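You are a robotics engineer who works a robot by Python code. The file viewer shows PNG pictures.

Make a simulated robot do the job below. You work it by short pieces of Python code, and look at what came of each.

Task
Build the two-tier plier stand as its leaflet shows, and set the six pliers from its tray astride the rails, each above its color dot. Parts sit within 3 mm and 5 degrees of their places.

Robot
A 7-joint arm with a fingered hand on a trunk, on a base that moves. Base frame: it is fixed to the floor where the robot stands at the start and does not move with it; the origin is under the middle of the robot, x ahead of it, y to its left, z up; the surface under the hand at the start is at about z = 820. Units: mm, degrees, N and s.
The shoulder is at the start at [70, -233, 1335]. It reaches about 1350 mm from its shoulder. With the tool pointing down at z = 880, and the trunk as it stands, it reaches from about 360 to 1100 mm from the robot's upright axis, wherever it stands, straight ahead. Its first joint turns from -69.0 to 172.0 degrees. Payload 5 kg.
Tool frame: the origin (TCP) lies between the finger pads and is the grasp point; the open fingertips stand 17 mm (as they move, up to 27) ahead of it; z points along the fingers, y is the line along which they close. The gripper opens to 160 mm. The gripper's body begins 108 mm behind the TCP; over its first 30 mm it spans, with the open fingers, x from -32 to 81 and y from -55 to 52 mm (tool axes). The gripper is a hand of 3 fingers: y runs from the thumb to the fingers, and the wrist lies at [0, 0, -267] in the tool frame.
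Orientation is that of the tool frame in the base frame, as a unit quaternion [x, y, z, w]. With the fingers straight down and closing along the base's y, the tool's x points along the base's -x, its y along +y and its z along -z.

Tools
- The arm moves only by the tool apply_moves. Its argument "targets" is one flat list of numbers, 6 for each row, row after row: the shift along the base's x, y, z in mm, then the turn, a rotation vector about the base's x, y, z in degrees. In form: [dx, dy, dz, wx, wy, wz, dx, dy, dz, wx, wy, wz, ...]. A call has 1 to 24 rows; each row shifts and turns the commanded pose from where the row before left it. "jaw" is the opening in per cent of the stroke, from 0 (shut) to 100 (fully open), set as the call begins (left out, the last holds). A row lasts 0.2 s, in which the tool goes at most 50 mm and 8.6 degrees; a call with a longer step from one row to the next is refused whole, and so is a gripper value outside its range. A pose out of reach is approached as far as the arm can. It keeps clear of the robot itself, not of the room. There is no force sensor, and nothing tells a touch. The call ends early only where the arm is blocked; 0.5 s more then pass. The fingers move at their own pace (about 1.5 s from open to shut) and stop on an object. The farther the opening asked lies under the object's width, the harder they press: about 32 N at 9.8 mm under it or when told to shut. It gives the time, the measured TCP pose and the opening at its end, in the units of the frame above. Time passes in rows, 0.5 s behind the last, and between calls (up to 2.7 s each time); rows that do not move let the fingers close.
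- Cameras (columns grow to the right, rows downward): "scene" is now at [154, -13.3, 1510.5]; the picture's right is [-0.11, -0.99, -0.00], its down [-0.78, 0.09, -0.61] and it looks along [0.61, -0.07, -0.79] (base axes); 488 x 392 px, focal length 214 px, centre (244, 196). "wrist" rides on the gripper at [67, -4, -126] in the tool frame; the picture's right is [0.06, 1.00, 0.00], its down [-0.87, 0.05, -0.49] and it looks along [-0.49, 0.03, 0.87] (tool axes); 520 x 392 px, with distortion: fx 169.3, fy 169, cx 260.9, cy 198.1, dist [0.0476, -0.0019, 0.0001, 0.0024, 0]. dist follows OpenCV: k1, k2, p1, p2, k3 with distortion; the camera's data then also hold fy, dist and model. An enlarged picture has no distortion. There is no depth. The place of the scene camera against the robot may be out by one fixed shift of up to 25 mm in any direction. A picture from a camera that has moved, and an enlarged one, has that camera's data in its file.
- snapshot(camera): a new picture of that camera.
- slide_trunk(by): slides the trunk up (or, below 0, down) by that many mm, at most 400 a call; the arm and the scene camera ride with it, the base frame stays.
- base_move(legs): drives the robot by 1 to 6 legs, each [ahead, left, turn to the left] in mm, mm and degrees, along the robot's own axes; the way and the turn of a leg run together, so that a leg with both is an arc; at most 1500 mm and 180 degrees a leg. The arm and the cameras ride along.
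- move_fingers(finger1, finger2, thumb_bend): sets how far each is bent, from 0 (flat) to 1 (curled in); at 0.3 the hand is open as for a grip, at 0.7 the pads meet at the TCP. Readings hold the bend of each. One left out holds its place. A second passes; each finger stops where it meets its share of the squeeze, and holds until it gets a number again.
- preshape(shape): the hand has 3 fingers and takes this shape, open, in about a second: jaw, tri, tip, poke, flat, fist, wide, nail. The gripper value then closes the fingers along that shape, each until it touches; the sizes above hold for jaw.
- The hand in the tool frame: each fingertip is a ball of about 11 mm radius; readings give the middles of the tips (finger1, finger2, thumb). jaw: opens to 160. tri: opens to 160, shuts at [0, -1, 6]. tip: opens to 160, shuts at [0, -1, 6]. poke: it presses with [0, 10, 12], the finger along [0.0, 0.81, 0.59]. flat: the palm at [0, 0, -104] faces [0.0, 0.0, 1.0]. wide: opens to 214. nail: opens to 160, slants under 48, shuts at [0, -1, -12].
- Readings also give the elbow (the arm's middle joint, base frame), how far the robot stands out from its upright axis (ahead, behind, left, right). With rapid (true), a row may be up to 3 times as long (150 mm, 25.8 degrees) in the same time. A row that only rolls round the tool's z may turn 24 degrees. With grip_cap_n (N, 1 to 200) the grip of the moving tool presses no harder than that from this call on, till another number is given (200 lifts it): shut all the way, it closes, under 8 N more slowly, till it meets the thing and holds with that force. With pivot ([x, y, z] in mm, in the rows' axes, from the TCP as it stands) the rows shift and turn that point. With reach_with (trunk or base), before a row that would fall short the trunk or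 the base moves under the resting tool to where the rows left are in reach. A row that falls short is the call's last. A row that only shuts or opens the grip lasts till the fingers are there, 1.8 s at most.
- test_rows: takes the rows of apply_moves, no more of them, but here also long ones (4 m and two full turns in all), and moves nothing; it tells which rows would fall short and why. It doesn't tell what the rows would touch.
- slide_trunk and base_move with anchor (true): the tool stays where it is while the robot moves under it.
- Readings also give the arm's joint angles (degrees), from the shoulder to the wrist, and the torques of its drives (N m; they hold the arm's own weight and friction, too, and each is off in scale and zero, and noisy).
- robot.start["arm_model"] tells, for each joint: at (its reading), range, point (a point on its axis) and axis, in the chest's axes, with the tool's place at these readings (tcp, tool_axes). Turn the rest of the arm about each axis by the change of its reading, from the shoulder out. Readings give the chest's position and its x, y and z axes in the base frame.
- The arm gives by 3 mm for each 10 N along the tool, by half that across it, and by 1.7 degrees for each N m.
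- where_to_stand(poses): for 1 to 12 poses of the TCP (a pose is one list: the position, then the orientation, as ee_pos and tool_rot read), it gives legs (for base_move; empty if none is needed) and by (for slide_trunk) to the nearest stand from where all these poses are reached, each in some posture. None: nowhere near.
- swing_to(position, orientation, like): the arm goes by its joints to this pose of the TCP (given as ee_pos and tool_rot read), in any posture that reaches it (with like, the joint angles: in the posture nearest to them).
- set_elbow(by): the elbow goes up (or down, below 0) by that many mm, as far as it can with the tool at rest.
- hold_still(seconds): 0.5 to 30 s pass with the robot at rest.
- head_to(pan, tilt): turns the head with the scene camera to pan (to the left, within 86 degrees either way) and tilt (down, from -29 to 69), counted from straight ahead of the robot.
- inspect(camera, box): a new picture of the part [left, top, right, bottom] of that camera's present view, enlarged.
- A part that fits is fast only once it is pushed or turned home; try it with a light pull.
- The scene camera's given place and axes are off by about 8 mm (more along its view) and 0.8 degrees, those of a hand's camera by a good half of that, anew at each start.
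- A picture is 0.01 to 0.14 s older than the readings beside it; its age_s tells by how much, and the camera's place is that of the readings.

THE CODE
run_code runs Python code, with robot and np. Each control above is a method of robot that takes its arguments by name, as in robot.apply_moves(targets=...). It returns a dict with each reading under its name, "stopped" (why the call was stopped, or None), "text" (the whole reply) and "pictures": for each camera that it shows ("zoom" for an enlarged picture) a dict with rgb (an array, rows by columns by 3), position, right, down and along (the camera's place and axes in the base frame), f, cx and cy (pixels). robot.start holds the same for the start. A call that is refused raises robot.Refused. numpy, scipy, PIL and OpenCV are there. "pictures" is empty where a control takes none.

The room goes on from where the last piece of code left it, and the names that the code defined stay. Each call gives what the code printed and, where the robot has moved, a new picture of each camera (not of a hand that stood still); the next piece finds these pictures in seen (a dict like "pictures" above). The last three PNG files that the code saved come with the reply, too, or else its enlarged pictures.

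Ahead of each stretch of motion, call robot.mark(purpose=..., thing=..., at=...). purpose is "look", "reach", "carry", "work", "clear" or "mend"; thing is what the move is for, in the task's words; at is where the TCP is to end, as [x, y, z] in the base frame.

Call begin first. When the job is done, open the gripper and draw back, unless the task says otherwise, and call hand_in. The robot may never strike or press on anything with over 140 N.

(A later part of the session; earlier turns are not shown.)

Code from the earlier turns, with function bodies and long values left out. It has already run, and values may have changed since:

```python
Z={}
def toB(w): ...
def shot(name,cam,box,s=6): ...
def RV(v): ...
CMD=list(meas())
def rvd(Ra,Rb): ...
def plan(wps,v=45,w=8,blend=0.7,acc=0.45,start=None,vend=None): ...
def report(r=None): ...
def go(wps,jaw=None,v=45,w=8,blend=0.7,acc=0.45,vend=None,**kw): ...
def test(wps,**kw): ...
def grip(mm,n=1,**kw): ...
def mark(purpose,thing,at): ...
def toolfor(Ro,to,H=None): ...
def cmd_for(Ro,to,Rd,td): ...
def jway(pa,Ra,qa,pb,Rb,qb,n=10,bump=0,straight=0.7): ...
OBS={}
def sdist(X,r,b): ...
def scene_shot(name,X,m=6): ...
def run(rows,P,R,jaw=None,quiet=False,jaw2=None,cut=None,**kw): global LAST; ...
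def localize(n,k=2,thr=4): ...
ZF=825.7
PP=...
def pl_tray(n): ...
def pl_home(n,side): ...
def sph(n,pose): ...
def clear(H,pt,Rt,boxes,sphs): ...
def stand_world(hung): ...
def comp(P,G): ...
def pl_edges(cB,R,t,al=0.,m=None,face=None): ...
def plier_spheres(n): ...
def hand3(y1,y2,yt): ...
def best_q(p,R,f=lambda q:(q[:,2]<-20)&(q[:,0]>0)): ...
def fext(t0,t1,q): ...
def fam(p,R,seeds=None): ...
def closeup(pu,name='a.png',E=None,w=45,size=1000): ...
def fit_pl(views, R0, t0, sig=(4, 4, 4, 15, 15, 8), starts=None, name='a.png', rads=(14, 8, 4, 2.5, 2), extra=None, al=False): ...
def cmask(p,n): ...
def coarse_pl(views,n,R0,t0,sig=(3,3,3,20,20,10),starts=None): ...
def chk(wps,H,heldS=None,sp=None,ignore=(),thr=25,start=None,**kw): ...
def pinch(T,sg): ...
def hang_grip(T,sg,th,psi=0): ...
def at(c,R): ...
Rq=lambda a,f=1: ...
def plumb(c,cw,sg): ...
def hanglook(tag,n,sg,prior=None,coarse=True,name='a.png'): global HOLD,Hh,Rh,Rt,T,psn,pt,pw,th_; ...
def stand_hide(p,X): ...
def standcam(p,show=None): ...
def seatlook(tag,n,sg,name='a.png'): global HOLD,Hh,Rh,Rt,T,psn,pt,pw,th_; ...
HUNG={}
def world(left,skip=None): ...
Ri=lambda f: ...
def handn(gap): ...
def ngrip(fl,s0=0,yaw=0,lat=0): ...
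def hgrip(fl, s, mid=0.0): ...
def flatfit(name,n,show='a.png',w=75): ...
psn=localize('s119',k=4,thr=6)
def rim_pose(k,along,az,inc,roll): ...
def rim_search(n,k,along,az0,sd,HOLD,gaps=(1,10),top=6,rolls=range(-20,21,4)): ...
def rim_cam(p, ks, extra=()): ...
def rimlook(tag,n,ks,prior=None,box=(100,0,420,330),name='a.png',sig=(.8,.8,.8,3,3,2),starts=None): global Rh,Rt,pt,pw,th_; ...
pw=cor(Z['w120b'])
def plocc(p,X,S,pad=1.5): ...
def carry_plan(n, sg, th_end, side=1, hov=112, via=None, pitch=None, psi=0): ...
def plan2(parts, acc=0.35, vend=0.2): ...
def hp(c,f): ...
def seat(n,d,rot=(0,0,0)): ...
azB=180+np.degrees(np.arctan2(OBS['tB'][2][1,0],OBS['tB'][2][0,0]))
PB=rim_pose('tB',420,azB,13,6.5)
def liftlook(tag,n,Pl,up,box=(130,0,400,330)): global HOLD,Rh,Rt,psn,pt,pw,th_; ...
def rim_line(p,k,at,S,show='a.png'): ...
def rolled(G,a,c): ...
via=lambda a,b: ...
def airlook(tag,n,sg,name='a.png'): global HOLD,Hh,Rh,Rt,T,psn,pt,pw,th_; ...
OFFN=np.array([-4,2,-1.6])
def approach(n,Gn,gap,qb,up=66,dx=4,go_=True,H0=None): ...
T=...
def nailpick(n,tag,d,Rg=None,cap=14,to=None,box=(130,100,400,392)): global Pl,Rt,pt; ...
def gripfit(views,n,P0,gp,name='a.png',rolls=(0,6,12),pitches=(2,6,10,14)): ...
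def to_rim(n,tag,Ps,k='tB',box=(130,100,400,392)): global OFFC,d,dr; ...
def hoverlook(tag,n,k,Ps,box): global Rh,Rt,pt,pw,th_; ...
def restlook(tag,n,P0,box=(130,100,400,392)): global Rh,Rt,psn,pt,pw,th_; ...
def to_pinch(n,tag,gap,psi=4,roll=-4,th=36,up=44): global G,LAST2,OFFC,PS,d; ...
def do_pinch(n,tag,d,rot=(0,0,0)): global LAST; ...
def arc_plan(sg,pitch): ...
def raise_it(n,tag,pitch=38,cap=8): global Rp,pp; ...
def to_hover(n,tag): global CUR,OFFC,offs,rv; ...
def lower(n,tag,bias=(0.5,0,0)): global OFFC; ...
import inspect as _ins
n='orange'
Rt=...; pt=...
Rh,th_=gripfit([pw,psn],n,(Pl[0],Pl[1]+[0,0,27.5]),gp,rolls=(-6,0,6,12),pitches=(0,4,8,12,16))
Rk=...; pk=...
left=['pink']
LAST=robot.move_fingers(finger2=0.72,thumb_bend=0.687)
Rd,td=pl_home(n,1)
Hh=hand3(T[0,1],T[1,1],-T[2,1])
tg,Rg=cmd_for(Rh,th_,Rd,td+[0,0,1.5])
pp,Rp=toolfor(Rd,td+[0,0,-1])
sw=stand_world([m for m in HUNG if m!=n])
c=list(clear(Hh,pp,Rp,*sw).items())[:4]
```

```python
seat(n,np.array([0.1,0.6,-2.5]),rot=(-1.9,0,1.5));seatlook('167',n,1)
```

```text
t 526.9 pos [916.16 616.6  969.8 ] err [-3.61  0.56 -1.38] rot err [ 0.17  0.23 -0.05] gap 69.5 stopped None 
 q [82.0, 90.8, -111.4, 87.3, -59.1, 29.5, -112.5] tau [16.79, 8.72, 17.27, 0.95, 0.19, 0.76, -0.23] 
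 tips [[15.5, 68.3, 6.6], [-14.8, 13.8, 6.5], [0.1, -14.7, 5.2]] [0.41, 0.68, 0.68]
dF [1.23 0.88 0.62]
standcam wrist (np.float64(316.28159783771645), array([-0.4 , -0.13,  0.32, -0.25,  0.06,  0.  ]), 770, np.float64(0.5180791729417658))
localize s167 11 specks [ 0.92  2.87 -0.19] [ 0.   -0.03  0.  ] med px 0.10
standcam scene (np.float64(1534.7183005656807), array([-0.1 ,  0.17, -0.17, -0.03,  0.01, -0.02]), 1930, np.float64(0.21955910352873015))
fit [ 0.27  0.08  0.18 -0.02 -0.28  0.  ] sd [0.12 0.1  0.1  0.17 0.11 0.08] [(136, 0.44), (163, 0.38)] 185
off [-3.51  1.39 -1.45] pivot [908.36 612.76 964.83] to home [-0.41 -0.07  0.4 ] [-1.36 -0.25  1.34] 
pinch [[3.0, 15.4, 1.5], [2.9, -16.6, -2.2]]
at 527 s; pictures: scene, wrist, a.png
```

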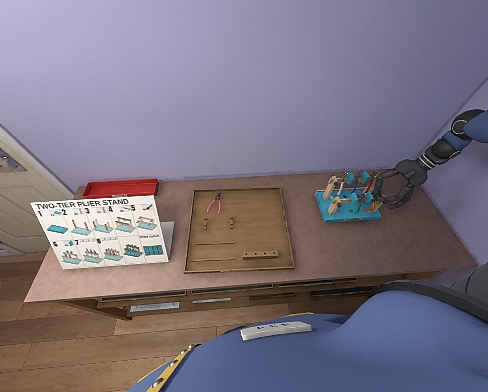

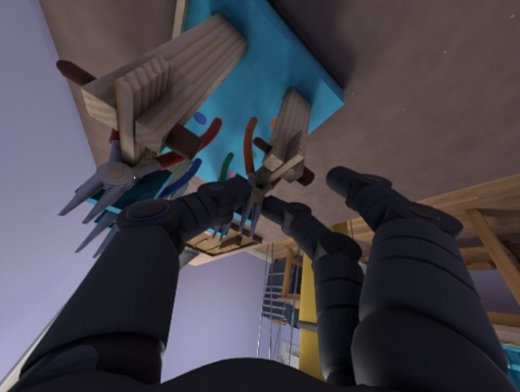

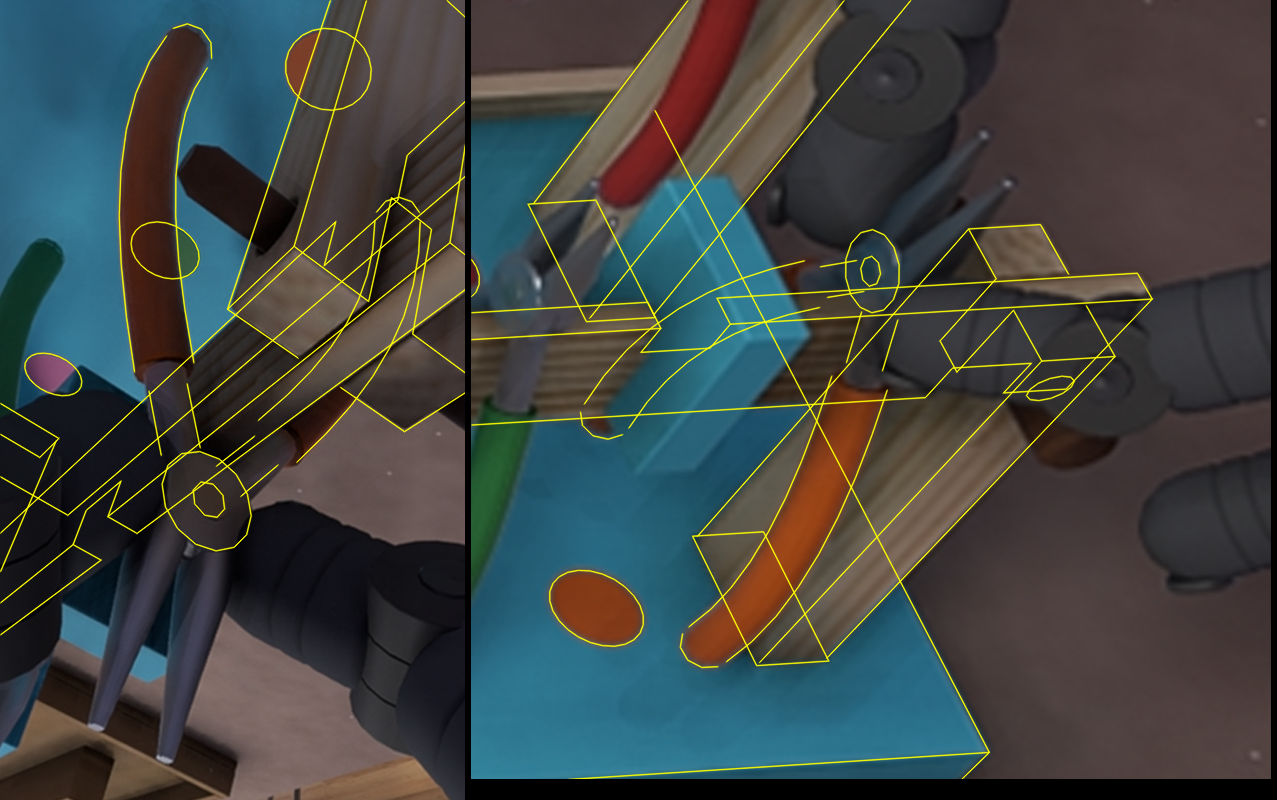

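```python
t0=LAST['joint torques'];go([(CMD[0]+[-0.2,-0.35,-0.95],CMD[1])],v=2,vend=0.3);print(fext(t0,LAST['joint torques'],LAST['joint angles']));seatlook('168',n,1)
```

```text
t 527.7 pos [914.95 616.18 968.2 ] err [-4.62  0.49 -2.03] rot err [0.2  0.24 0.06] gap 69.4 stopped None 
 q [81.8, 90.7, -111.4, 87.2, -58.9, 29.5, -112.5] tau [15.23, 6.39, 15.26, -0.11, 0.3, 0.15, 0.23] 
 tips [[15.5, 68.3, 6.6], [-14.8, 13.8, 6.5], [0.1, -14.7, 5.2]] [0.41, 0.68, 0.68]
[ 0.29 -0.77  5.58]
standcam wrist (np.float64(308.53599812083667), array([-0.32,  0.06,  0.24, -0.16,  0.04, -0.01]), 791, np.float64(0.5771591465336962))
localize s168 11 specks [ 0.92  2.89 -0.14] [ 0.   -0.03  0.01] med px 0.10
standcam scene (np.float64(1496.3924553035342), array([-0.5 ,  0.28, -0.68, -0.02, -0.02, -0.03]), 1847, np.float64(0.2130391848226511))
fit [ 0.08 -0.02  0.55  0.52  0.37  0.25] sd [0.12 0.1  0.1  0.17 0.11 0.08] [(133, 0.37), (161, 0.38)] 185
off [-3.74  1.52 -1.67] pivot [908.01 612.54 964.2 ] to home [-0.06  0.16  1.03] [-1.67  0.12  0.84] 
pinch [[2.5, 15.4, 1.3], [2.3, -16.6, -2.2]]
at 528 s; pictures: scene, wrist, a.png
```

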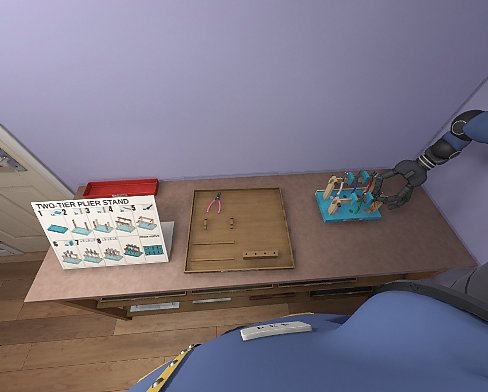

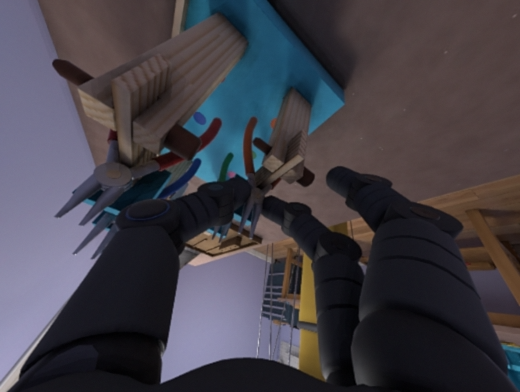

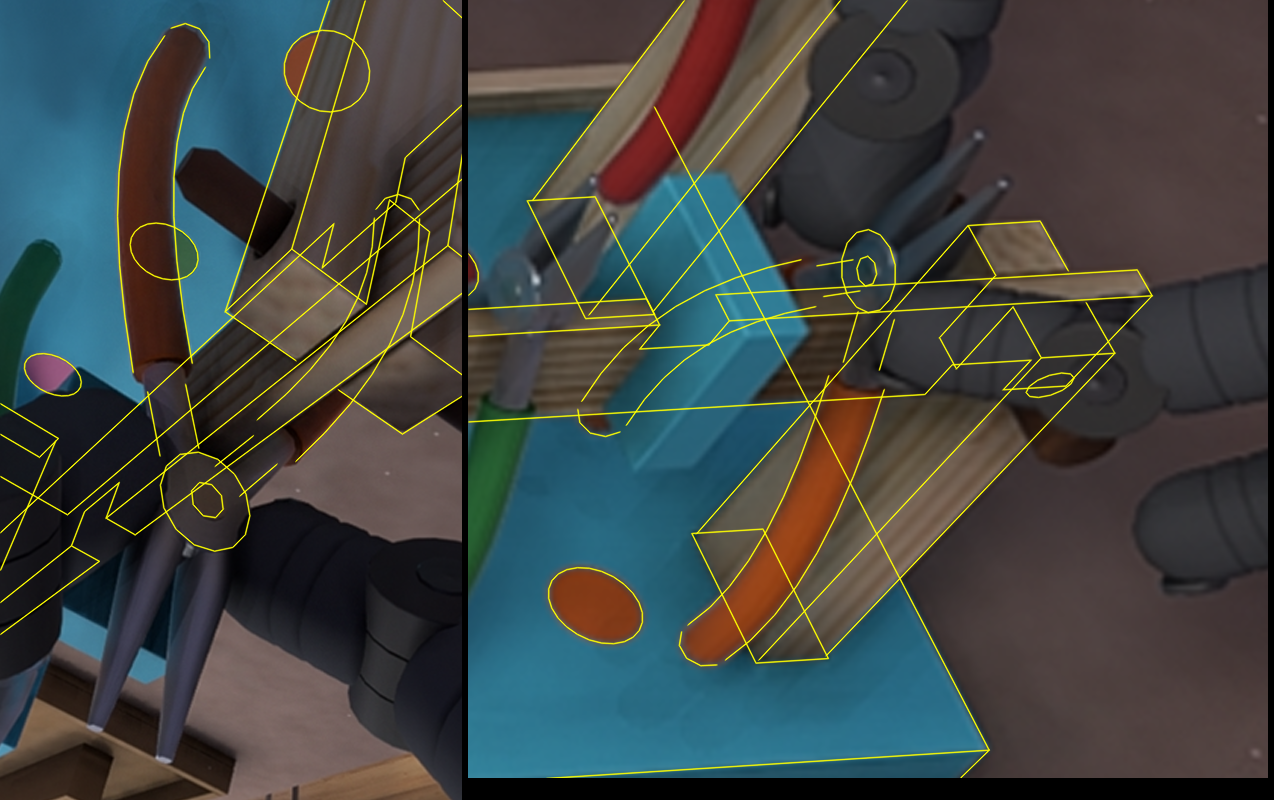

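```python
mark('clear','orange pliers',CMD[0]+[8,-2,90])
LAST=robot.move_fingers(finger2=0.63,thumb_bend=0.648);report()
HUNG[n]=(Rh,th_);CUR=None;seatlook('169',n,1);HUNG[n]=(Rh,th_);print(T);Hh=hand3(T[0,1],T[1,1],-T[2,1])
```

```text
t 528.6 pos [914.65 618.14 967.4 ] err [-4.93  2.45 -2.83] rot err [0.2  0.24 0.06] gap 78.6 stopped None 
 q [81.8, 90.7, -111.4, 87.2, -58.8, 29.5, -112.5] tau [17.22, 8.54, 17.57, 0.59, 0.2, 0.77, -0.23] 
 tips [[15.5, 68.3, 6.6], [-14.9, 24.3, 5.8], [0.0, -24.3, 4.6]] [0.41, 0.63, 0.63]
standcam wrist (np.float64(325.25802673974357), array([-1.14,  0.04,  0.78, -0.23,  0.02, -0.02]), 777, np.float64(0.6236980169300029))
localize s169 11 specks [ 0.96  2.82 -0.23] [ 0.01 -0.03  0.01] med px 0.07
standcam scene (np.float64(1534.817805931454), array([ 0.05,  0.45, -0.23, -0.05,  0.01, -0.01]), 1873, np.float64(0.2002118496432114))
fit [ 0.18 -0.1  -0.1   0.25 -0.39 -1.01] sd [0.11 0.09 0.09 0.17 0.11 0.08] [(136, 0.45), (188, 0.45)] 191
off [-3.57  1.13 -2.25] pivot [908.2  612.44 964.1 ] to home [-0.25  0.25  1.13] [-0.66 -0.26  0.58] 
pinch [[0.4, 24.5, 6.9], [4.6, -24.3, -6.9]]
[[ 15.5  68.3   6.6]
 [-14.9  24.3   5.8]
 [  0.  -24.3   4.6]]
at 529 s; pictures: scene, wrist, a.png
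```

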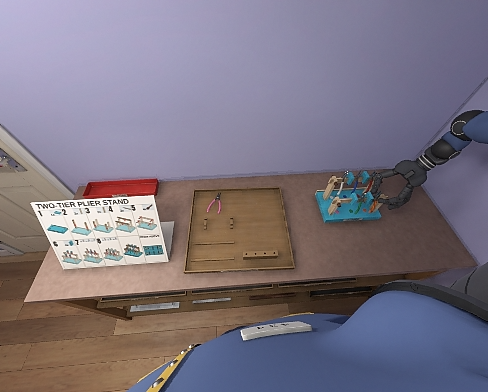

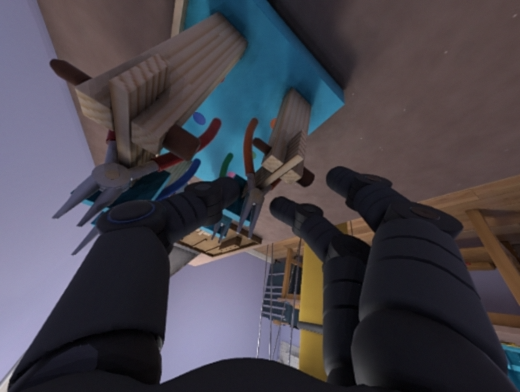

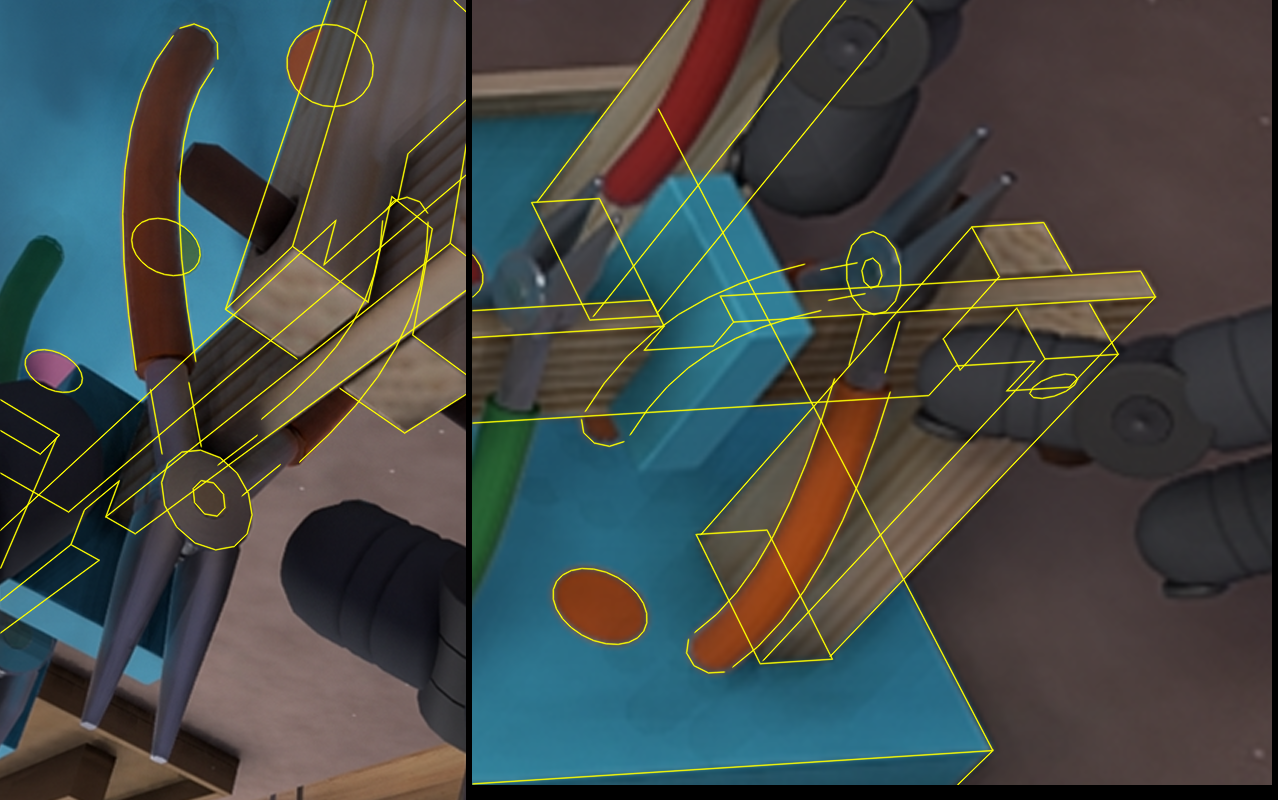

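```python
n='pink';Gn=hgrip(-1,68,mid=0.5);OFFC=pt-CMD[0]
psn=localize('s170',k=4,thr=6)
pk,Rk=comp(pl_tray(n),Gn);print(pk,list(clear(handn(13),pk,Rk,OBS,world(left,n)).items())[:5],best_q(pk,Rk))
for up,dx in((95,4),(105,10),(115,15)): 
    print(up);approach(n,Gn,13,[74,21,-108,85,-64,-13,99],up=up,dx=dx,go_=False)
closeup(psn,'a.png',pl_edges(toB(psn['position']),*pl_tray(n)),w=80)
```

```text
Traceback (most recent call last):
  File "code326", line 2, in <module>
    psn=localize('s170',k=4,thr=6)
  File "code92", line 3, in localize
    p0=Z[n];CAL['view'].pop(vkey(p0),None);SP[n]=specks(p0)
       ~^^^
KeyError: 's170'
at 529 s; pictures: none, as the robot has not moved
```

```python
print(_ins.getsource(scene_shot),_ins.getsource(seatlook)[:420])
pk,Rk=comp(pl_tray(n),Gn);print(pk,list(clear(handn(13),pk,Rk,OBS,world(left,n)).items())[:5],best_q(pk,Rk))
for up,dx in((95,4),(105,10),(115,15)): 
    print(up);approach(n,Gn,13,[74,21,-108,85,-64,-13,99],up=up,dx=dx,go_=False)
```

```text
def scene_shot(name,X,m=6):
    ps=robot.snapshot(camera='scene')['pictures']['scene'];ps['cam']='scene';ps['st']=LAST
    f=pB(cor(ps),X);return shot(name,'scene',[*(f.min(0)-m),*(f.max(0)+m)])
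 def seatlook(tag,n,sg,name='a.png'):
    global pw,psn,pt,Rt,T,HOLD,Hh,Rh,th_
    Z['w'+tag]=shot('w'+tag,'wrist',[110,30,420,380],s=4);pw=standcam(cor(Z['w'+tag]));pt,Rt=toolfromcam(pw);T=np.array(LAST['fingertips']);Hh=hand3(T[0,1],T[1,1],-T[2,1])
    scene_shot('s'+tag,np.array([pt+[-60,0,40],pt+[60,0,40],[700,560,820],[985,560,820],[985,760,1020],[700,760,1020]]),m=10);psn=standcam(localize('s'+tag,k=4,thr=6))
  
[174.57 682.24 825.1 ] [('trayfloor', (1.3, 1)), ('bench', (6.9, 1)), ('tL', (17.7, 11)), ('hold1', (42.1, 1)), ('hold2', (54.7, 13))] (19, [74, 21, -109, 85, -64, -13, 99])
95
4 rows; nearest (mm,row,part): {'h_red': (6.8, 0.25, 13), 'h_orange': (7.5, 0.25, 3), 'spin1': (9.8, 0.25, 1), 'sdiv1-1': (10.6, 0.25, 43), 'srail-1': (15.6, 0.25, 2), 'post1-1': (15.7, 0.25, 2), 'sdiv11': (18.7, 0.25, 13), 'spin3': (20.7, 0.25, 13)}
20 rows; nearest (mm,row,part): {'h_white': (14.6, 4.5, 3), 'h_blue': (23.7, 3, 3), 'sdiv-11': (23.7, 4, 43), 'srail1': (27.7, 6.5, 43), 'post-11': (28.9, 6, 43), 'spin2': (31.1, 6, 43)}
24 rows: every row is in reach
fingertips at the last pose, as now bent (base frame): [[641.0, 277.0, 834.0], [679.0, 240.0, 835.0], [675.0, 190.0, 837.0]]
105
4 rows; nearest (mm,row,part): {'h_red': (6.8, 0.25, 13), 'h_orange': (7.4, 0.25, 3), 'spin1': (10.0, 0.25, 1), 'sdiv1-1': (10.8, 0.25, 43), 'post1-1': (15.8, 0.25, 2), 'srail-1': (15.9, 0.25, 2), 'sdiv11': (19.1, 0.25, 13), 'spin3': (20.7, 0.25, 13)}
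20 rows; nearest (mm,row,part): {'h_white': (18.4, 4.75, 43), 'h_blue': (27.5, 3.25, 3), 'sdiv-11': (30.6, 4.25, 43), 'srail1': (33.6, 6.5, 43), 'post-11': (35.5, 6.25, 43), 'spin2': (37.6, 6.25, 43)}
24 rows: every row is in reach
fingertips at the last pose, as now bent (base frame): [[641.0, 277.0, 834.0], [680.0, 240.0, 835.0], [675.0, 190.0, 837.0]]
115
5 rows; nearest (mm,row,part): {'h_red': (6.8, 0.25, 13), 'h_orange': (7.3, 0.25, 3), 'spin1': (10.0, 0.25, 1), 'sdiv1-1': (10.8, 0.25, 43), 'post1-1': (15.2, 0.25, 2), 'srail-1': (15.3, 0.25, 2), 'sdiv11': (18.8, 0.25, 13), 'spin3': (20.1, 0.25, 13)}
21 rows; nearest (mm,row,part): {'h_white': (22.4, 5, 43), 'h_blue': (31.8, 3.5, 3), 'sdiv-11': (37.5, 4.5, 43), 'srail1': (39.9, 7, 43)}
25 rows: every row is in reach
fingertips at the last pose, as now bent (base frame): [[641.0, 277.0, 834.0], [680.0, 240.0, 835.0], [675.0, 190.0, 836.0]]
at 529 s; pictures: scene, wrist
```

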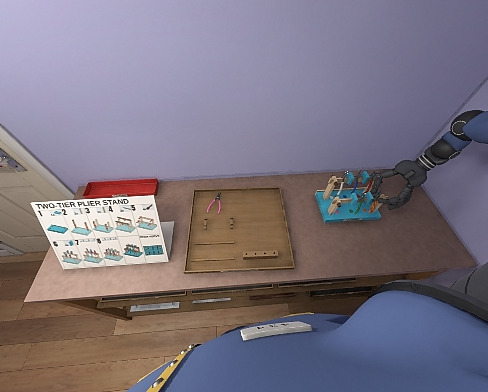

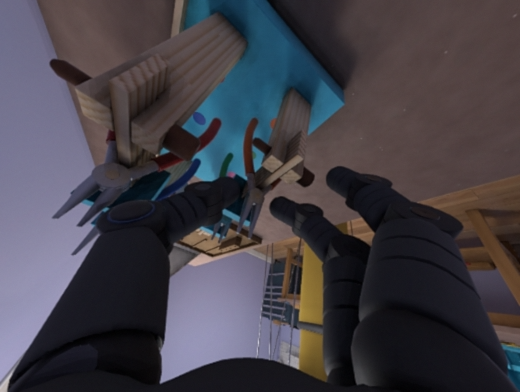

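```python
pre=pk-OFFN+[0,0,17];p1=CMD[0]+[15,-2,115]
w=jway(p1,CMD[1],LAST['joint angles'],pre+[10,0,60],Rk,[74,21,-108,85,-64,-13,99],n=10,bump=50);wps=[(p1,CMD[1])]+w+[(pre,Rk)]
m1=chk(wps[:1],Hh,None,world(left));m2=chk(wps[1:-1],np.r_[Hh,handn(13)],None,world(left),start=wps[0],thr=40,w=8.4);t=test(wps,w=8.4)
rows,P,R=plan(wps,w=8.4,vend=0.35);print(len(rows),[round(p[2]-CMD[0][2]) for p in P[:7]])
if m1>3 and m2>15 and 'every row' in t['text']:
    mark('reach','pink pliers',pk);run(rows,P,R,jaw2=13/1.6,cut=max(4,len(rows)-24),grip_cap_n=14)
    Z['w170']=shot('w170','wrist',[130,100,400,392],s=4);Pl,pt,Rt=flatfit('w170',n,w=70);pk,Rk=comp(Pl,Gn);d=pk-pt;print(d,rvd(Rk,Rt))
```

```text
5 rows; nearest (mm,row,part): {'h_red': (6.9, 0.25, 13), 'h_orange': (7.1, 0.5, 3), 'spin1': (10.1, 0.25, 1), 'sdiv1-1': (10.8, 0.25, 43), 'post1-1': (15.2, 0.25, 2), 'srail-1': (15.4, 0.25, 2), 'sdiv11': (18.8, 0.25, 13), 'spin3': (20.2, 0.25, 13)}
21 rows; nearest (mm,row,part): {'h_white': (28.2, 5, 43), 'h_blue': (35.9, 3.5, 3)}
25 rows: every row is in reach
fingertips at the last pose, as now bent (base frame): [[642.0, 277.0, 834.0], [680.0, 240.0, 835.0], [675.0, 190.0, 836.0]]
25 [20, 59, 101, 114, 113, 111, 108]
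t 534.6 pos [173.7  680.68 841.2 ] err [-4.86  0.44 -2.5 ] rot err [-0.15 -0.05  0.54] gap 12.2 stopped None 
 q [73.4, 21.5, -105.0, 86.6, -68.1, -14.2, 99.4] tau [52.92, 0.93, 17.01, 3.54, -0.05, -0.01, -0.01] 
 tips [[14.5, 18.2, -10.8], [-14.9, 16.8, -11.9], [0.1, -17.8, -13.5]] [0.72, 0.72, 0.58]
fit [-0.95 -0.05 -0.6   0.02  0.08 -0.08] sd [0.05 0.07 0.1  0.19 0.09 0.04] [(231, 0.39)] 148
tool [174.33 681.58 841.63] off [-4.23  1.34 -2.07] [-0.24 -0.03  0.64] plier [216.77 741.04 829.46] 75.06323733050944
[ -0.81   0.66 -17.03] [ 0.17  0.07 -0.72]
at 535 s; pictures: scene, wrist, a.png
```

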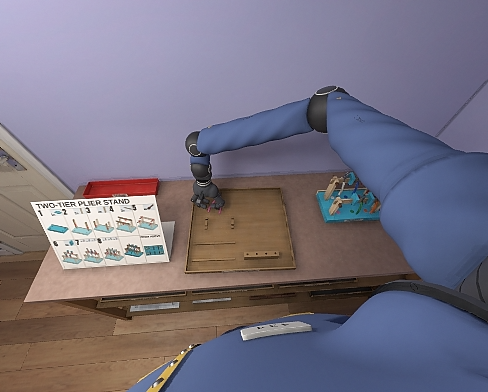

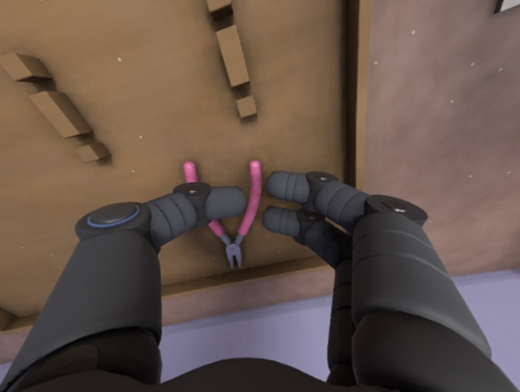

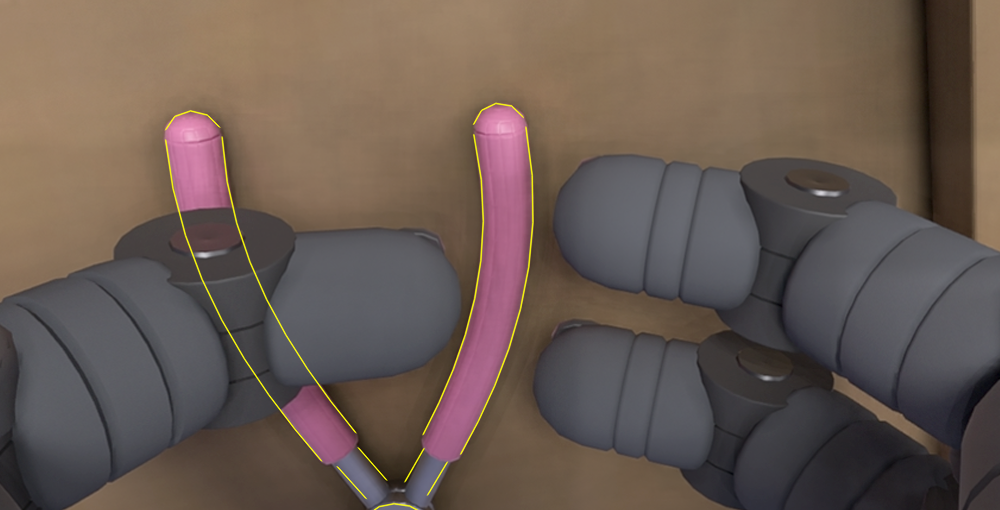

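```python
PP[n]=np.array([Pl[1][0],Pl[1][1],np.degrees(np.arctan2(Pl[0][1,0],Pl[0][0,0]))])
ok=nailpick(n,'171',d+0.5*Rt[:,1]*[1,1,0]+[0,0,-1.3],Rg=RV([0,0,-0.6])@CMD[1],to=PB[1]);print(ok)
if ok:
    gp=np.array([-68,26.8,0]);Rh,th_=gripfit([pw,psn],n,(Pl[0],Pl[1]+[0,0,27.5]),gp,rolls=(-6,0,6,12),pitches=(0,4,8,12,16));HOLD=(Rt.T@Rh,Rt.T@(th_-pt))
    S=sph(n,(Rh,th_));print(th_,np.degrees(np.arcsin(Rh[2,:2])),(S[:,2]-S[:,3]).min()-ZF,HOLD[1])
```

```text
t 535.7 pos [171.66 682.32 824.5 ] err [-5.63  1.24 -0.87] rot err [-0.36  0.05  0.68] gap 12.3 stopped None 
 q [72.8, 20.9, -105.9, 85.0, -66.6, -14.1, 98.9] tau [51.25, 2.03, 16.27, 4.18, -0.11, -0.18, -0.13] 
 tips [[14.3, 16.4, -12.0], [-14.9, 16.8, -11.9], [0.1, -17.8, -13.5]] [0.72, 0.72, 0.58]
dF [-0.27 -0.04  1.84]
fit [ 0.9   0.11 -0.8   0.29  0.03  0.1 ] sd [0.05 0.07 0.08 0.17 0.08 0.04] [(236, 0.39)] 147
tool [173.73 682.92 824.42] off [-3.56  1.85 -0.95] [-0.32  0.02  0.82] plier [217.66 741.15 829.26] 75.16105592946745
tcp under plane -4.830546837171823
t 536.6 pos [171.58 682.95 823.9 ] err [-5.71  1.88 -1.47] rot err [-0.36  0.05  0.68] gap 3.9 stopped None 
 q [72.8, 20.9, -106.0, 84.9, -66.5, -14.1, 98.9] tau [53.12, 0.97, 16.49, 5.05, 0.24, -0.2, -0.29] 
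 tips [[14.7, 11.9, -12.7], [-14.8, 10.7, -12.9], [-0.3, -13.3, -14.0]] [0.74, 0.74, 0.86]
t 538.2 pos [171.83 682.21 851.5 ] err [-5.46  1.14 -2.87] rot err [-0.36  0.05  0.68] gap 1.2 stopped None 
 q [74.2, 21.7, -104.8, 87.3, -68.7, -13.7, 100.5] tau [54.86, -0.25, 17.9, 4.4, 0.09, -0.13, 0.01] 
 tips [[14.7, 11.0, -11.7], [-15.1, 10.7, -11.7], [0.3, -11.8, -13.2]] [0.74, 0.74, 0.85]
localize s171l 9 specks [ 1.12  3.17 -0.81] [ 0.   -0.04  0.01] med px 0.15
coarse [-1.96  2.08 -7.32  2.13  4.32 -0.01] 21.3
fit [-0.85 -0.77 -2.17  2.52  2.33  0.89 -0.02] sd [0.05 0.06 0.09 0.17 0.08 0.05 0.03] [(179, 0.44), (111, 0.3)] 177
in hand [-69.47 -17.44   6.48] turned [4.68 6.62 0.82] lowest 14.882369248716941
True
fit [ -2.79   1.3  -11.04   4.71   6.63   0.81] sd [0.05 0.06 0.09 0.16 0.08 0.05] [(178, 0.46), (111, 0.28)] 178
[214.87 742.45 845.72] [-6.61  5.03] 14.835819729850868 [-69.47 -17.45   6.52]
at 538 s; pictures: scene, wrist, b.png, a.png
```

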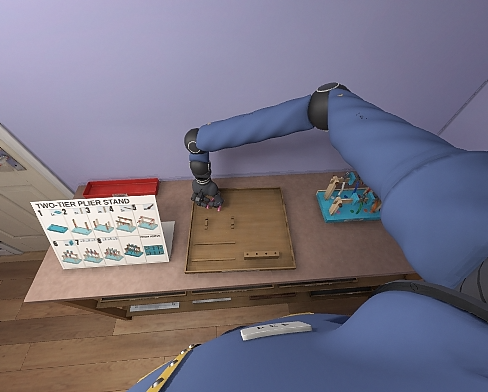

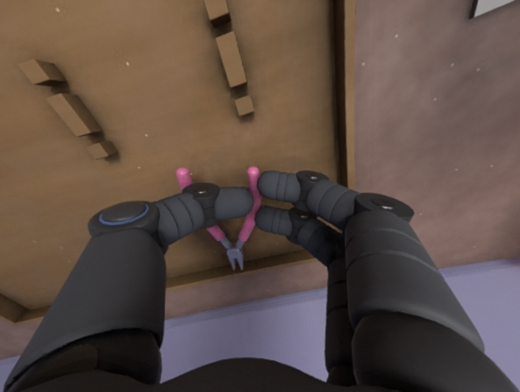

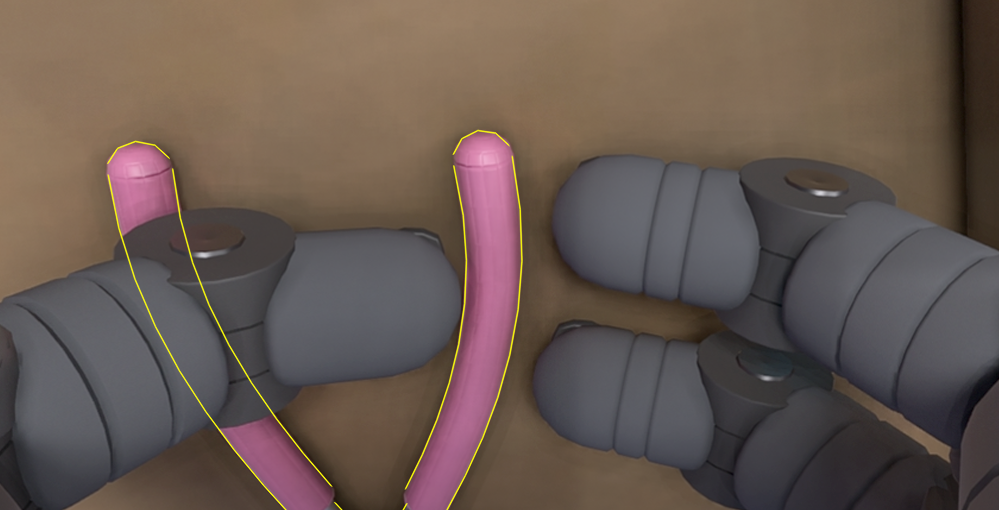

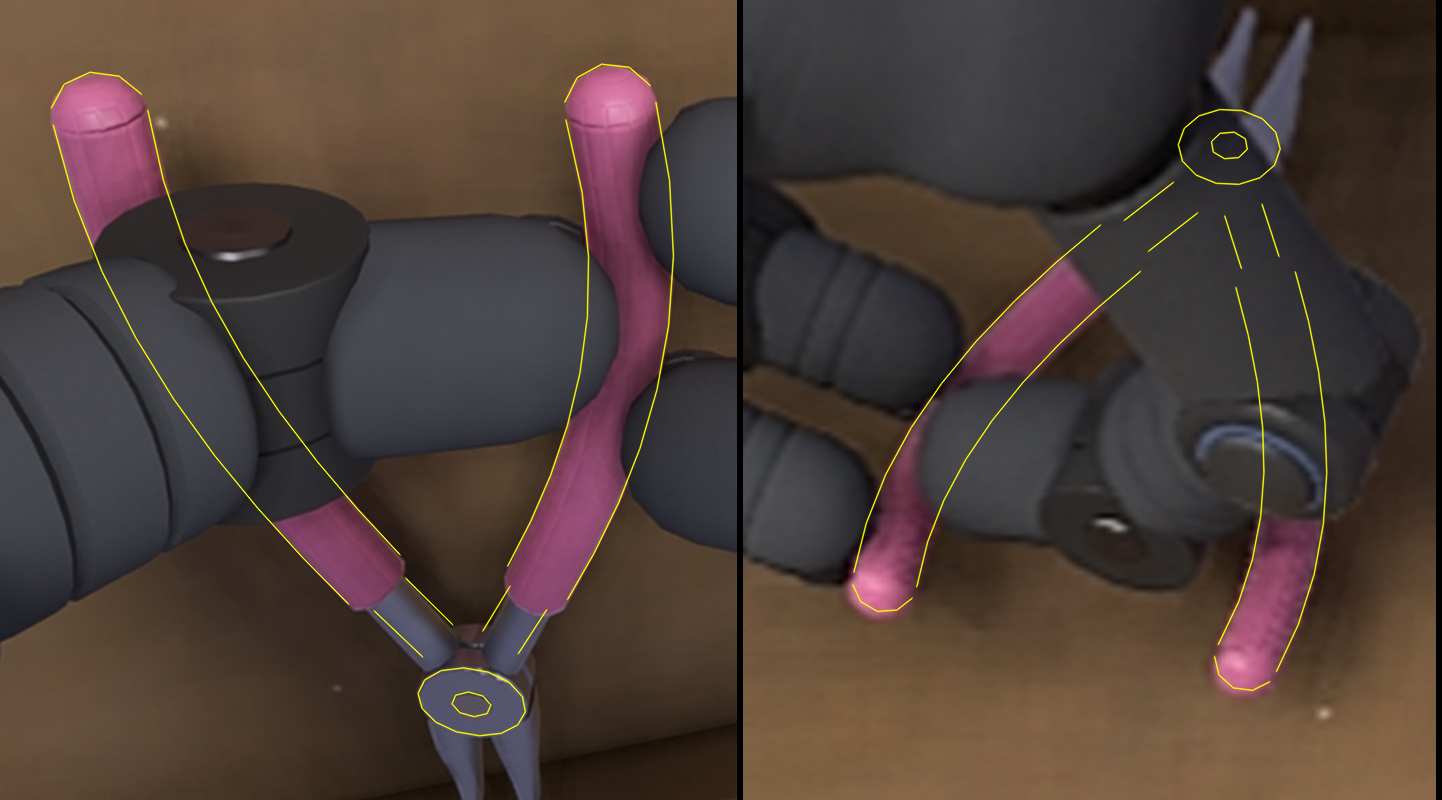

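```python
print(rim_search(n,'tB',420,azB,1,HOLD))
Ps=rim_pose('tB',420,azB-8,6,0);ps_,Rs_=toolfor(*Ps);S=sph(n,Ps)
print(ps_,list(clear(handn(1),ps_,Rs_,OBS,world(left,n)).items())[:4],list(clear(handn(10),ps_,Rs_,OBS,world(left,n)).items())[:4],(S[:,2]-S[:,3])[[34,61]],best_q(ps_,Rs_))
Roff=Rt@CMD[1].T;Rc_=Roff.T@Rs_;hs=sph(n,HOLD);OFFC=np.array([-3.3,2.3,-2.]);rv=rvd(Rc_,CMD[1]);dv=ps_-OFFC-CMD[0];dv[2]=0;print(rv,dv)
wps=[(CMD[0]+dv*0.06+[0,0,19],RV(rv*.08)@CMD[1]),(CMD[0]+dv*0.5+[0,0,30],RV(rv*.55)@CMD[1]),(ps_-OFFC-dv*.05+[0,0,36],RV(rv*.97)@CMD[1]),(ps_-OFFC+[0,0,20],Rc_),(ps_-OFFC+[0,0,7],Rc_)]
m=chk(wps,handn(1),hs,world(left,n),v=28,w=7,thr=40);t=test(wps,v=28,w=7)
```

```text
[(np.float64(3.1), np.float64(12.7), 12, 7, -4, 1.1, np.float64(0.6)), (np.float64(4.5), np.float64(14.1), 10, 6, -4, 1.3, np.float64(1.3)), (np.float64(4.5), np.float64(14.1), 12, 6, -4, 2.1, np.float64(0.7)), (np.float64(6.3), np.float64(12.3), 12, 6, 0, 1.2, np.float64(0.8)), (np.float64(4.1), np.float64(17.4), 6, 5, -8, 1.3, np.float64(2.2)), (np.float64(4.1), np.float64(17.4), 8, 5, -8, 1.4, np.float64(1.9))]
[476.43 747.51 835.69] [('tB', (0.4, 3)), ('trayfloor', (7.5, 1)), ('bench', (13.1, 1)), ('tR', (27.6, 1))] [('tB', (0.1, 3)), ('trayfloor', (7.2, 1)), ('bench', (12.8, 1)), ('tR', (27.5, 3))] [832.03 832.03] (36, [67, 55, -101, 96, -48, -14, -25])
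[14.91  2.4  94.63] [302.44  64.13   0.  ]
17 rows; nearest (mm,row,part): {'tB': (6.5, 17, 99), 'trayfloor': (13.4, 17, 99), 'bench': (19.0, 17, 99), 'tR': (19.8, 17, 99), 'tL': (38.7, 0.25, 1)}
17 rows: every row is in reach
fingertips at the last pose, as now bent (base frame): [[878.0, -27.0, 850.0], [869.0, 1.0, 856.0], [896.0, -7.0, 855.0]]
at 538 s; pictures: scene, wrist
```

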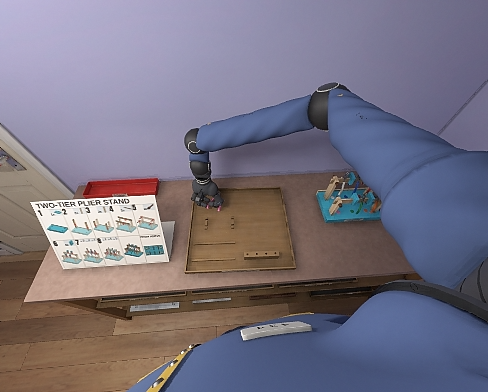

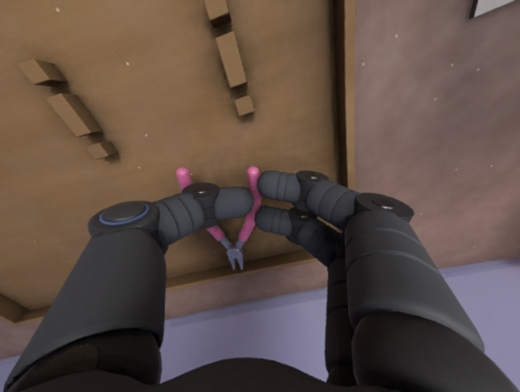

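```python
Ps=rim_pose('tB',420,azB-11,6,-2.5);ps_,Rs_=toolfor(*Ps);S=sph(n,Ps)
c=min(clear(handn(g),ps_,Rs_,OBS,{})['tB'][0] for g in(1,10));print(c,(S[:,2]-S[:,3])[[34,61]])
Rc_=Roff.T@Rs_;rv=rvd(Rc_,CMD[1]);dv=ps_-OFFC-CMD[0];dv[2]=0
wps=[(CMD[0]+dv*0.06+[0,0,19],RV(rv*.08)@CMD[1]),(CMD[0]+dv*0.5+[0,0,30],RV(rv*.55)@CMD[1]),(ps_-OFFC-dv*.05+[0,0,36],RV(rv*.97)@CMD[1]),(ps_-OFFC+[0,0,20],Rc_),(ps_-OFFC+[0,0,7.5],Rc_)]
m=chk(wps,handn(1),hs,world(left,n),v=28,w=7,thr=40);t=test(wps,v=28,w=7)
if c>1 and m>4 and 'every row' in t['text']:
    mark('carry','pink pliers',ps_);go(wps,v=28,w=7,vend=0.3);d,dr=hoverlook('172',n,'tB',Ps,box=(130,100,400,392))
```

```text
1.4 [833.17 830.88]
16 rows; nearest (mm,row,part): {'tB': (2.8, 16, 99), 'trayfloor': (12.8, 16, 99), 'tR': (17.9, 16, 99), 'bench': (18.4, 16, 99), 'tL': (38.9, 0.25, 1)}
16 rows: every row is in reach
fingertips at the last pose, as now bent (base frame): [[873.0, -27.0, 848.0], [866.0, 1.0, 855.0], [892.0, -8.0, 855.0]]
at 538 s; pictures: scene, wrist
```

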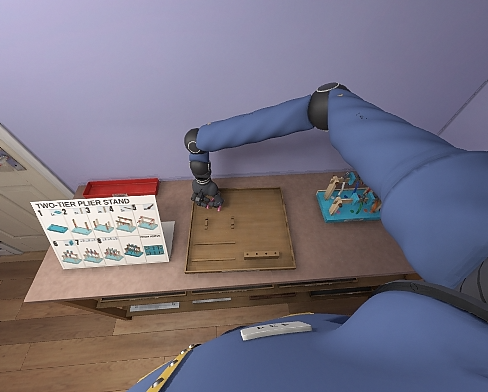

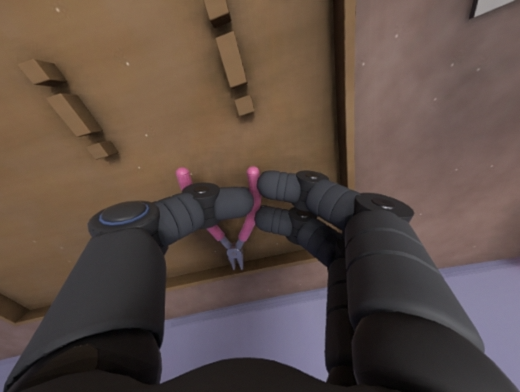

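```python
L=plier_spheres(n);hd=L[:,0]<-45
for dl in(8,9,10):
  for inc,roll in((6,-2),(6,-4),(5.5,-2),(5.5,-4),(5,-2),(5,-4),(5,0)):
    P_=rim_pose('tB',420,azB-dl,inc,roll);p_,R_=toolfor(*P_);S=sph(n,P_)
    print(dl,inc,roll,min(clear(handn(g),p_,R_,OBS,{})['tB'][0] for g in(1,10)),round(sdist(S[hd,:3],S[hd,3],OBS['tB']).min(),1),((S[:,2]-S[:,3])[[34,61]]-[819.7,ZF]).round(1))
```

```text
8 6 -2 0.5 6.9 [13.2  5.4]
8 6 -4 0.8 6.7 [14.1  4.5]
8 5.5 -2 1.0 6.9 [14.   6.1]
8 5.5 -4 1.3 6.7 [14.9  5.2]
8 5 -2 1.5 6.9 [14.7  6.9]
8 5 -4 1.8 6.7 [15.6  5.9]
8 5 0 1.2 7.1 [13.8  7.8]
9 6 -2 0.8 5.4 [13.2  5.4]
9 6 -4 1.1 5.2 [14.1  4.5]
9 5.5 -2 1.4 5.4 [14.   6.1]
9 5.5 -4 1.7 5.2 [14.9  5.2]
9 5 -2 2.0 5.4 [14.7  6.9]
9 5 -4 2.3 5.2 [15.6  5.9]
9 5 0 1.7 5.6 [13.8  7.8]
10 6 -2 1.0 3.9 [13.2  5.4]
10 6 -4 1.3 3.7 [14.1  4.5]
10 5.5 -2 1.6 3.9 [14.   6.1]
10 5.5 -4 1.9 3.7 [14.9  5.2]
10 5 -2 2.2 3.9 [14.7  6.9]
10 5 -4 2.5 3.7 [15.6  5.9]
10 5 0 1.8 4.1 [13.8  7.8]
at 538 s; pictures: none, as the robot has not moved
```

```python
Ps=rim_pose('tB',420,azB-8.5,5,-2);ps_,Rs_=toolfor(*Ps)
Rc_=Roff.T@Rs_;rv=rvd(Rc_,CMD[1]);dv=ps_-OFFC-CMD[0];dv[2]=0
wps=[(CMD[0]+dv*0.06+[0,0,19],RV(rv*.08)@CMD[1]),(CMD[0]+dv*0.5+[0,0,30],RV(rv*.55)@CMD[1]),(ps_-OFFC-dv*.05+[0,0,36],RV(rv*.97)@CMD[1]),(ps_-OFFC+[0,0,20],Rc_),(ps_-OFFC+[0,0,7.5],Rc_)]
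m=chk(wps,handn(1),hs,world(left,n),v=28,w=7,thr=40);t=test(wps,v=28,w=7)
if m>4 and 'every row' in t['text']:
    mark('carry','pink pliers',ps_);go(wps,v=28,w=7,vend=0.3);d,dr=hoverlook('172',n,'tB',Ps,box=(130,100,400,392))
```

```text
17 rows; nearest (mm,row,part): {'tB': (6.8, 17, 99), 'trayfloor': (14.4, 17, 99), 'tR': (19.7, 17, 99), 'bench': (20.0, 17, 99), 'tL': (38.7, 0.25, 1)}
17 rows: every row is in reach
fingertips at the last pose, as now bent (base frame): [[877.0, -27.0, 850.0], [869.0, 1.0, 856.0], [895.0, -8.0, 857.0]]
t 542.0 pos [475.61 746.61 842.5 ] err [-3.83  1.91 -2.87] rot err [ 0.01 -0.22  0.17] gap 0.6 stopped None 
 q [83.5, 51.5, -124.7, 100.5, -37.9, -14.3, -15.1] tau [42.41, 1.82, 16.41, 4.52, 1.37, -0.21, -0.03] 
 tips [[14.7, 11.0, -11.7], [-15.1, 10.7, -11.7], [0.3, -11.8, -13.2]] [0.74, 0.74, 0.85]
fit [-0.19  0.31  0.29  1.03 -1.07 -0.08] sd [0.12 0.06 0.09 0.2  0.09 0.05] [(177, 0.43)] 99
rim -0.75 [-0.87 -0.4 ] 182
off [-3.61  2.29 -3.39] to go [ 0.16 -1.73 -6.38] [ 0.35 -0.92  0.54]
at 542 s; pictures: scene, wrist, b.png, a.png
```

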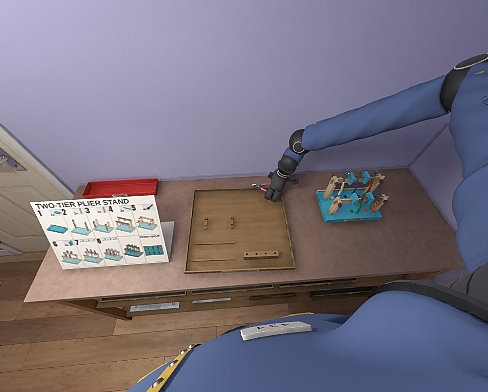

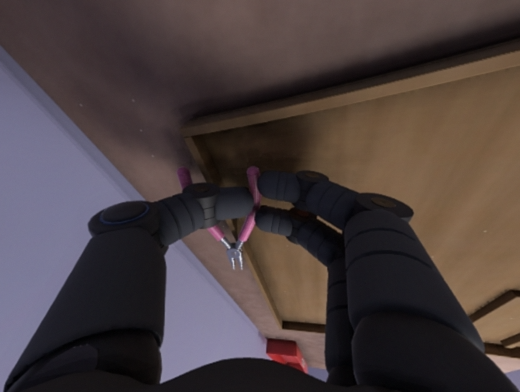

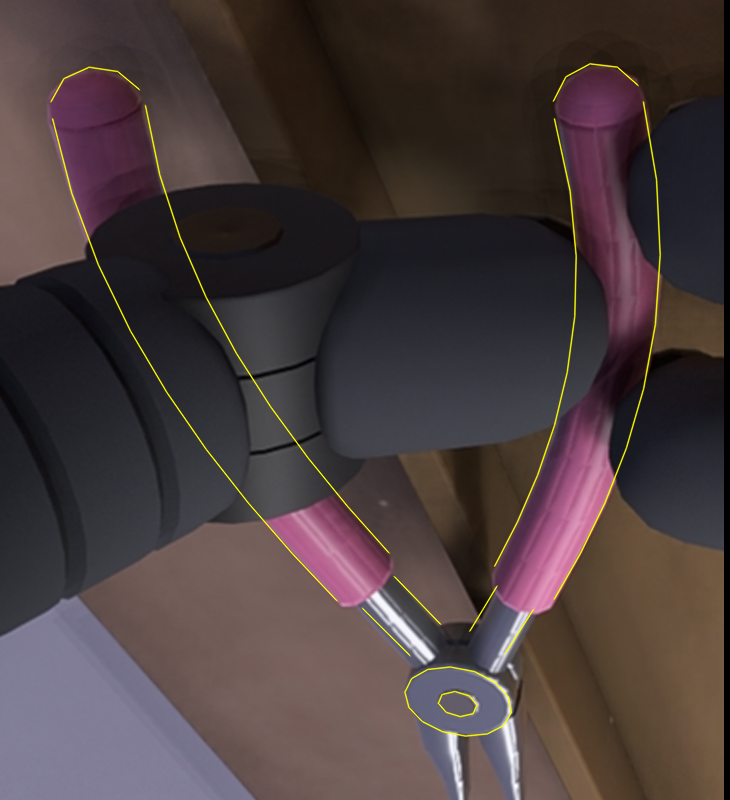

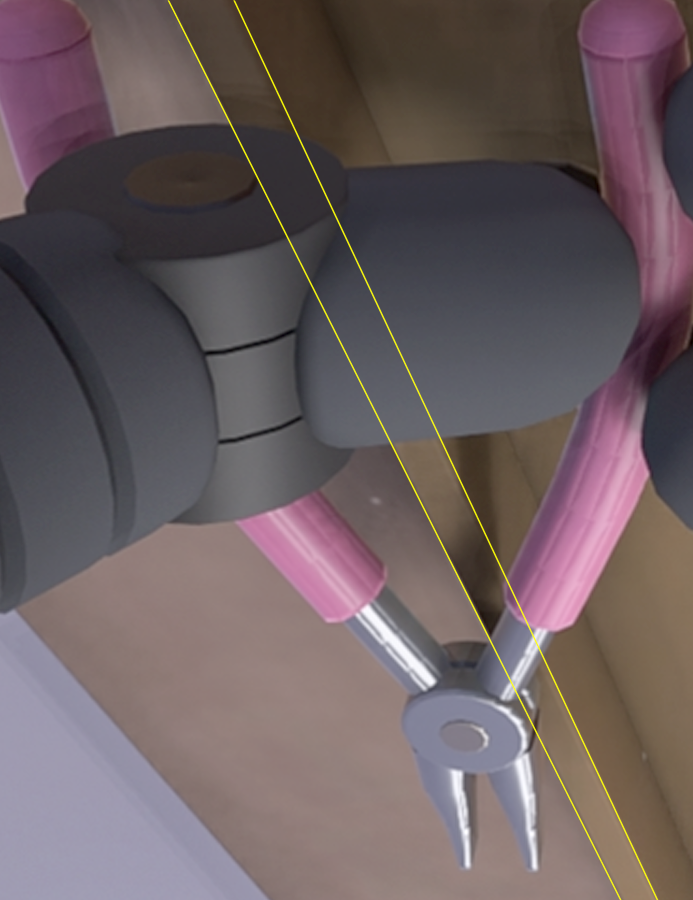

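```python
seat(n,np.array([0,d[1],d[2]-0.3]))
mark('clear','pink pliers',CMD[0]+[0,0,44]);grip(11)
P0=rim_pose('tB',421,azB-9,14,7);restlook('173',n,(P0[0],P0[1]+dr+[0,0,1.5]))
```

```text
t 543.2 pos [475.37 744.52 835.9 ] err [-4.07  1.55 -2.78] rot err [ 0.11 -0.1   0.59] gap 0.5 stopped None 
 q [81.4, 52.4, -121.5, 100.5, -39.5, -14.9, -16.6] tau [44.58, 6.23, 16.26, 2.36, 0.93, -0.08, -0.25] 
 tips [[14.7, 11.0, -11.7], [-15.1, 10.7, -11.7], [0.3, -11.8, -13.2]] [0.74, 0.74, 0.85]
dF [-2.97  0.4  -3.86]
t 544.2 pos [475.46 744.47 836.  ] err [-3.99  1.5  -2.68] rot err [ 0.11 -0.1   0.59] gap 9.3 stopped None 
 q [81.4, 52.4, -121.5, 100.5, -39.5, -14.8, -16.5] tau [42.82, 4.54, 16.23, 3.86, 1.03, -0.23, 0.08] 
 tips [[14.4, 15.6, -11.7], [-14.4, 15.9, -11.7], [0.1, -17.0, -13.2]] [0.72, 0.72, 0.58]
fit [-0.53  1.9   0.14  0.68  1.02 -3.03] sd [0.16 0.07 0.11 0.24 0.11 0.06] [(205, 0.41)] 123
pivot [415.71 784.12 848.14] az 167.39856120299376 inc 12.585651237347133 roll 8.160754257845042 tips [820.57 828.04] off [-3.89  2.65 -1.56]
at 544 s; pictures: scene, wrist, a.png
```

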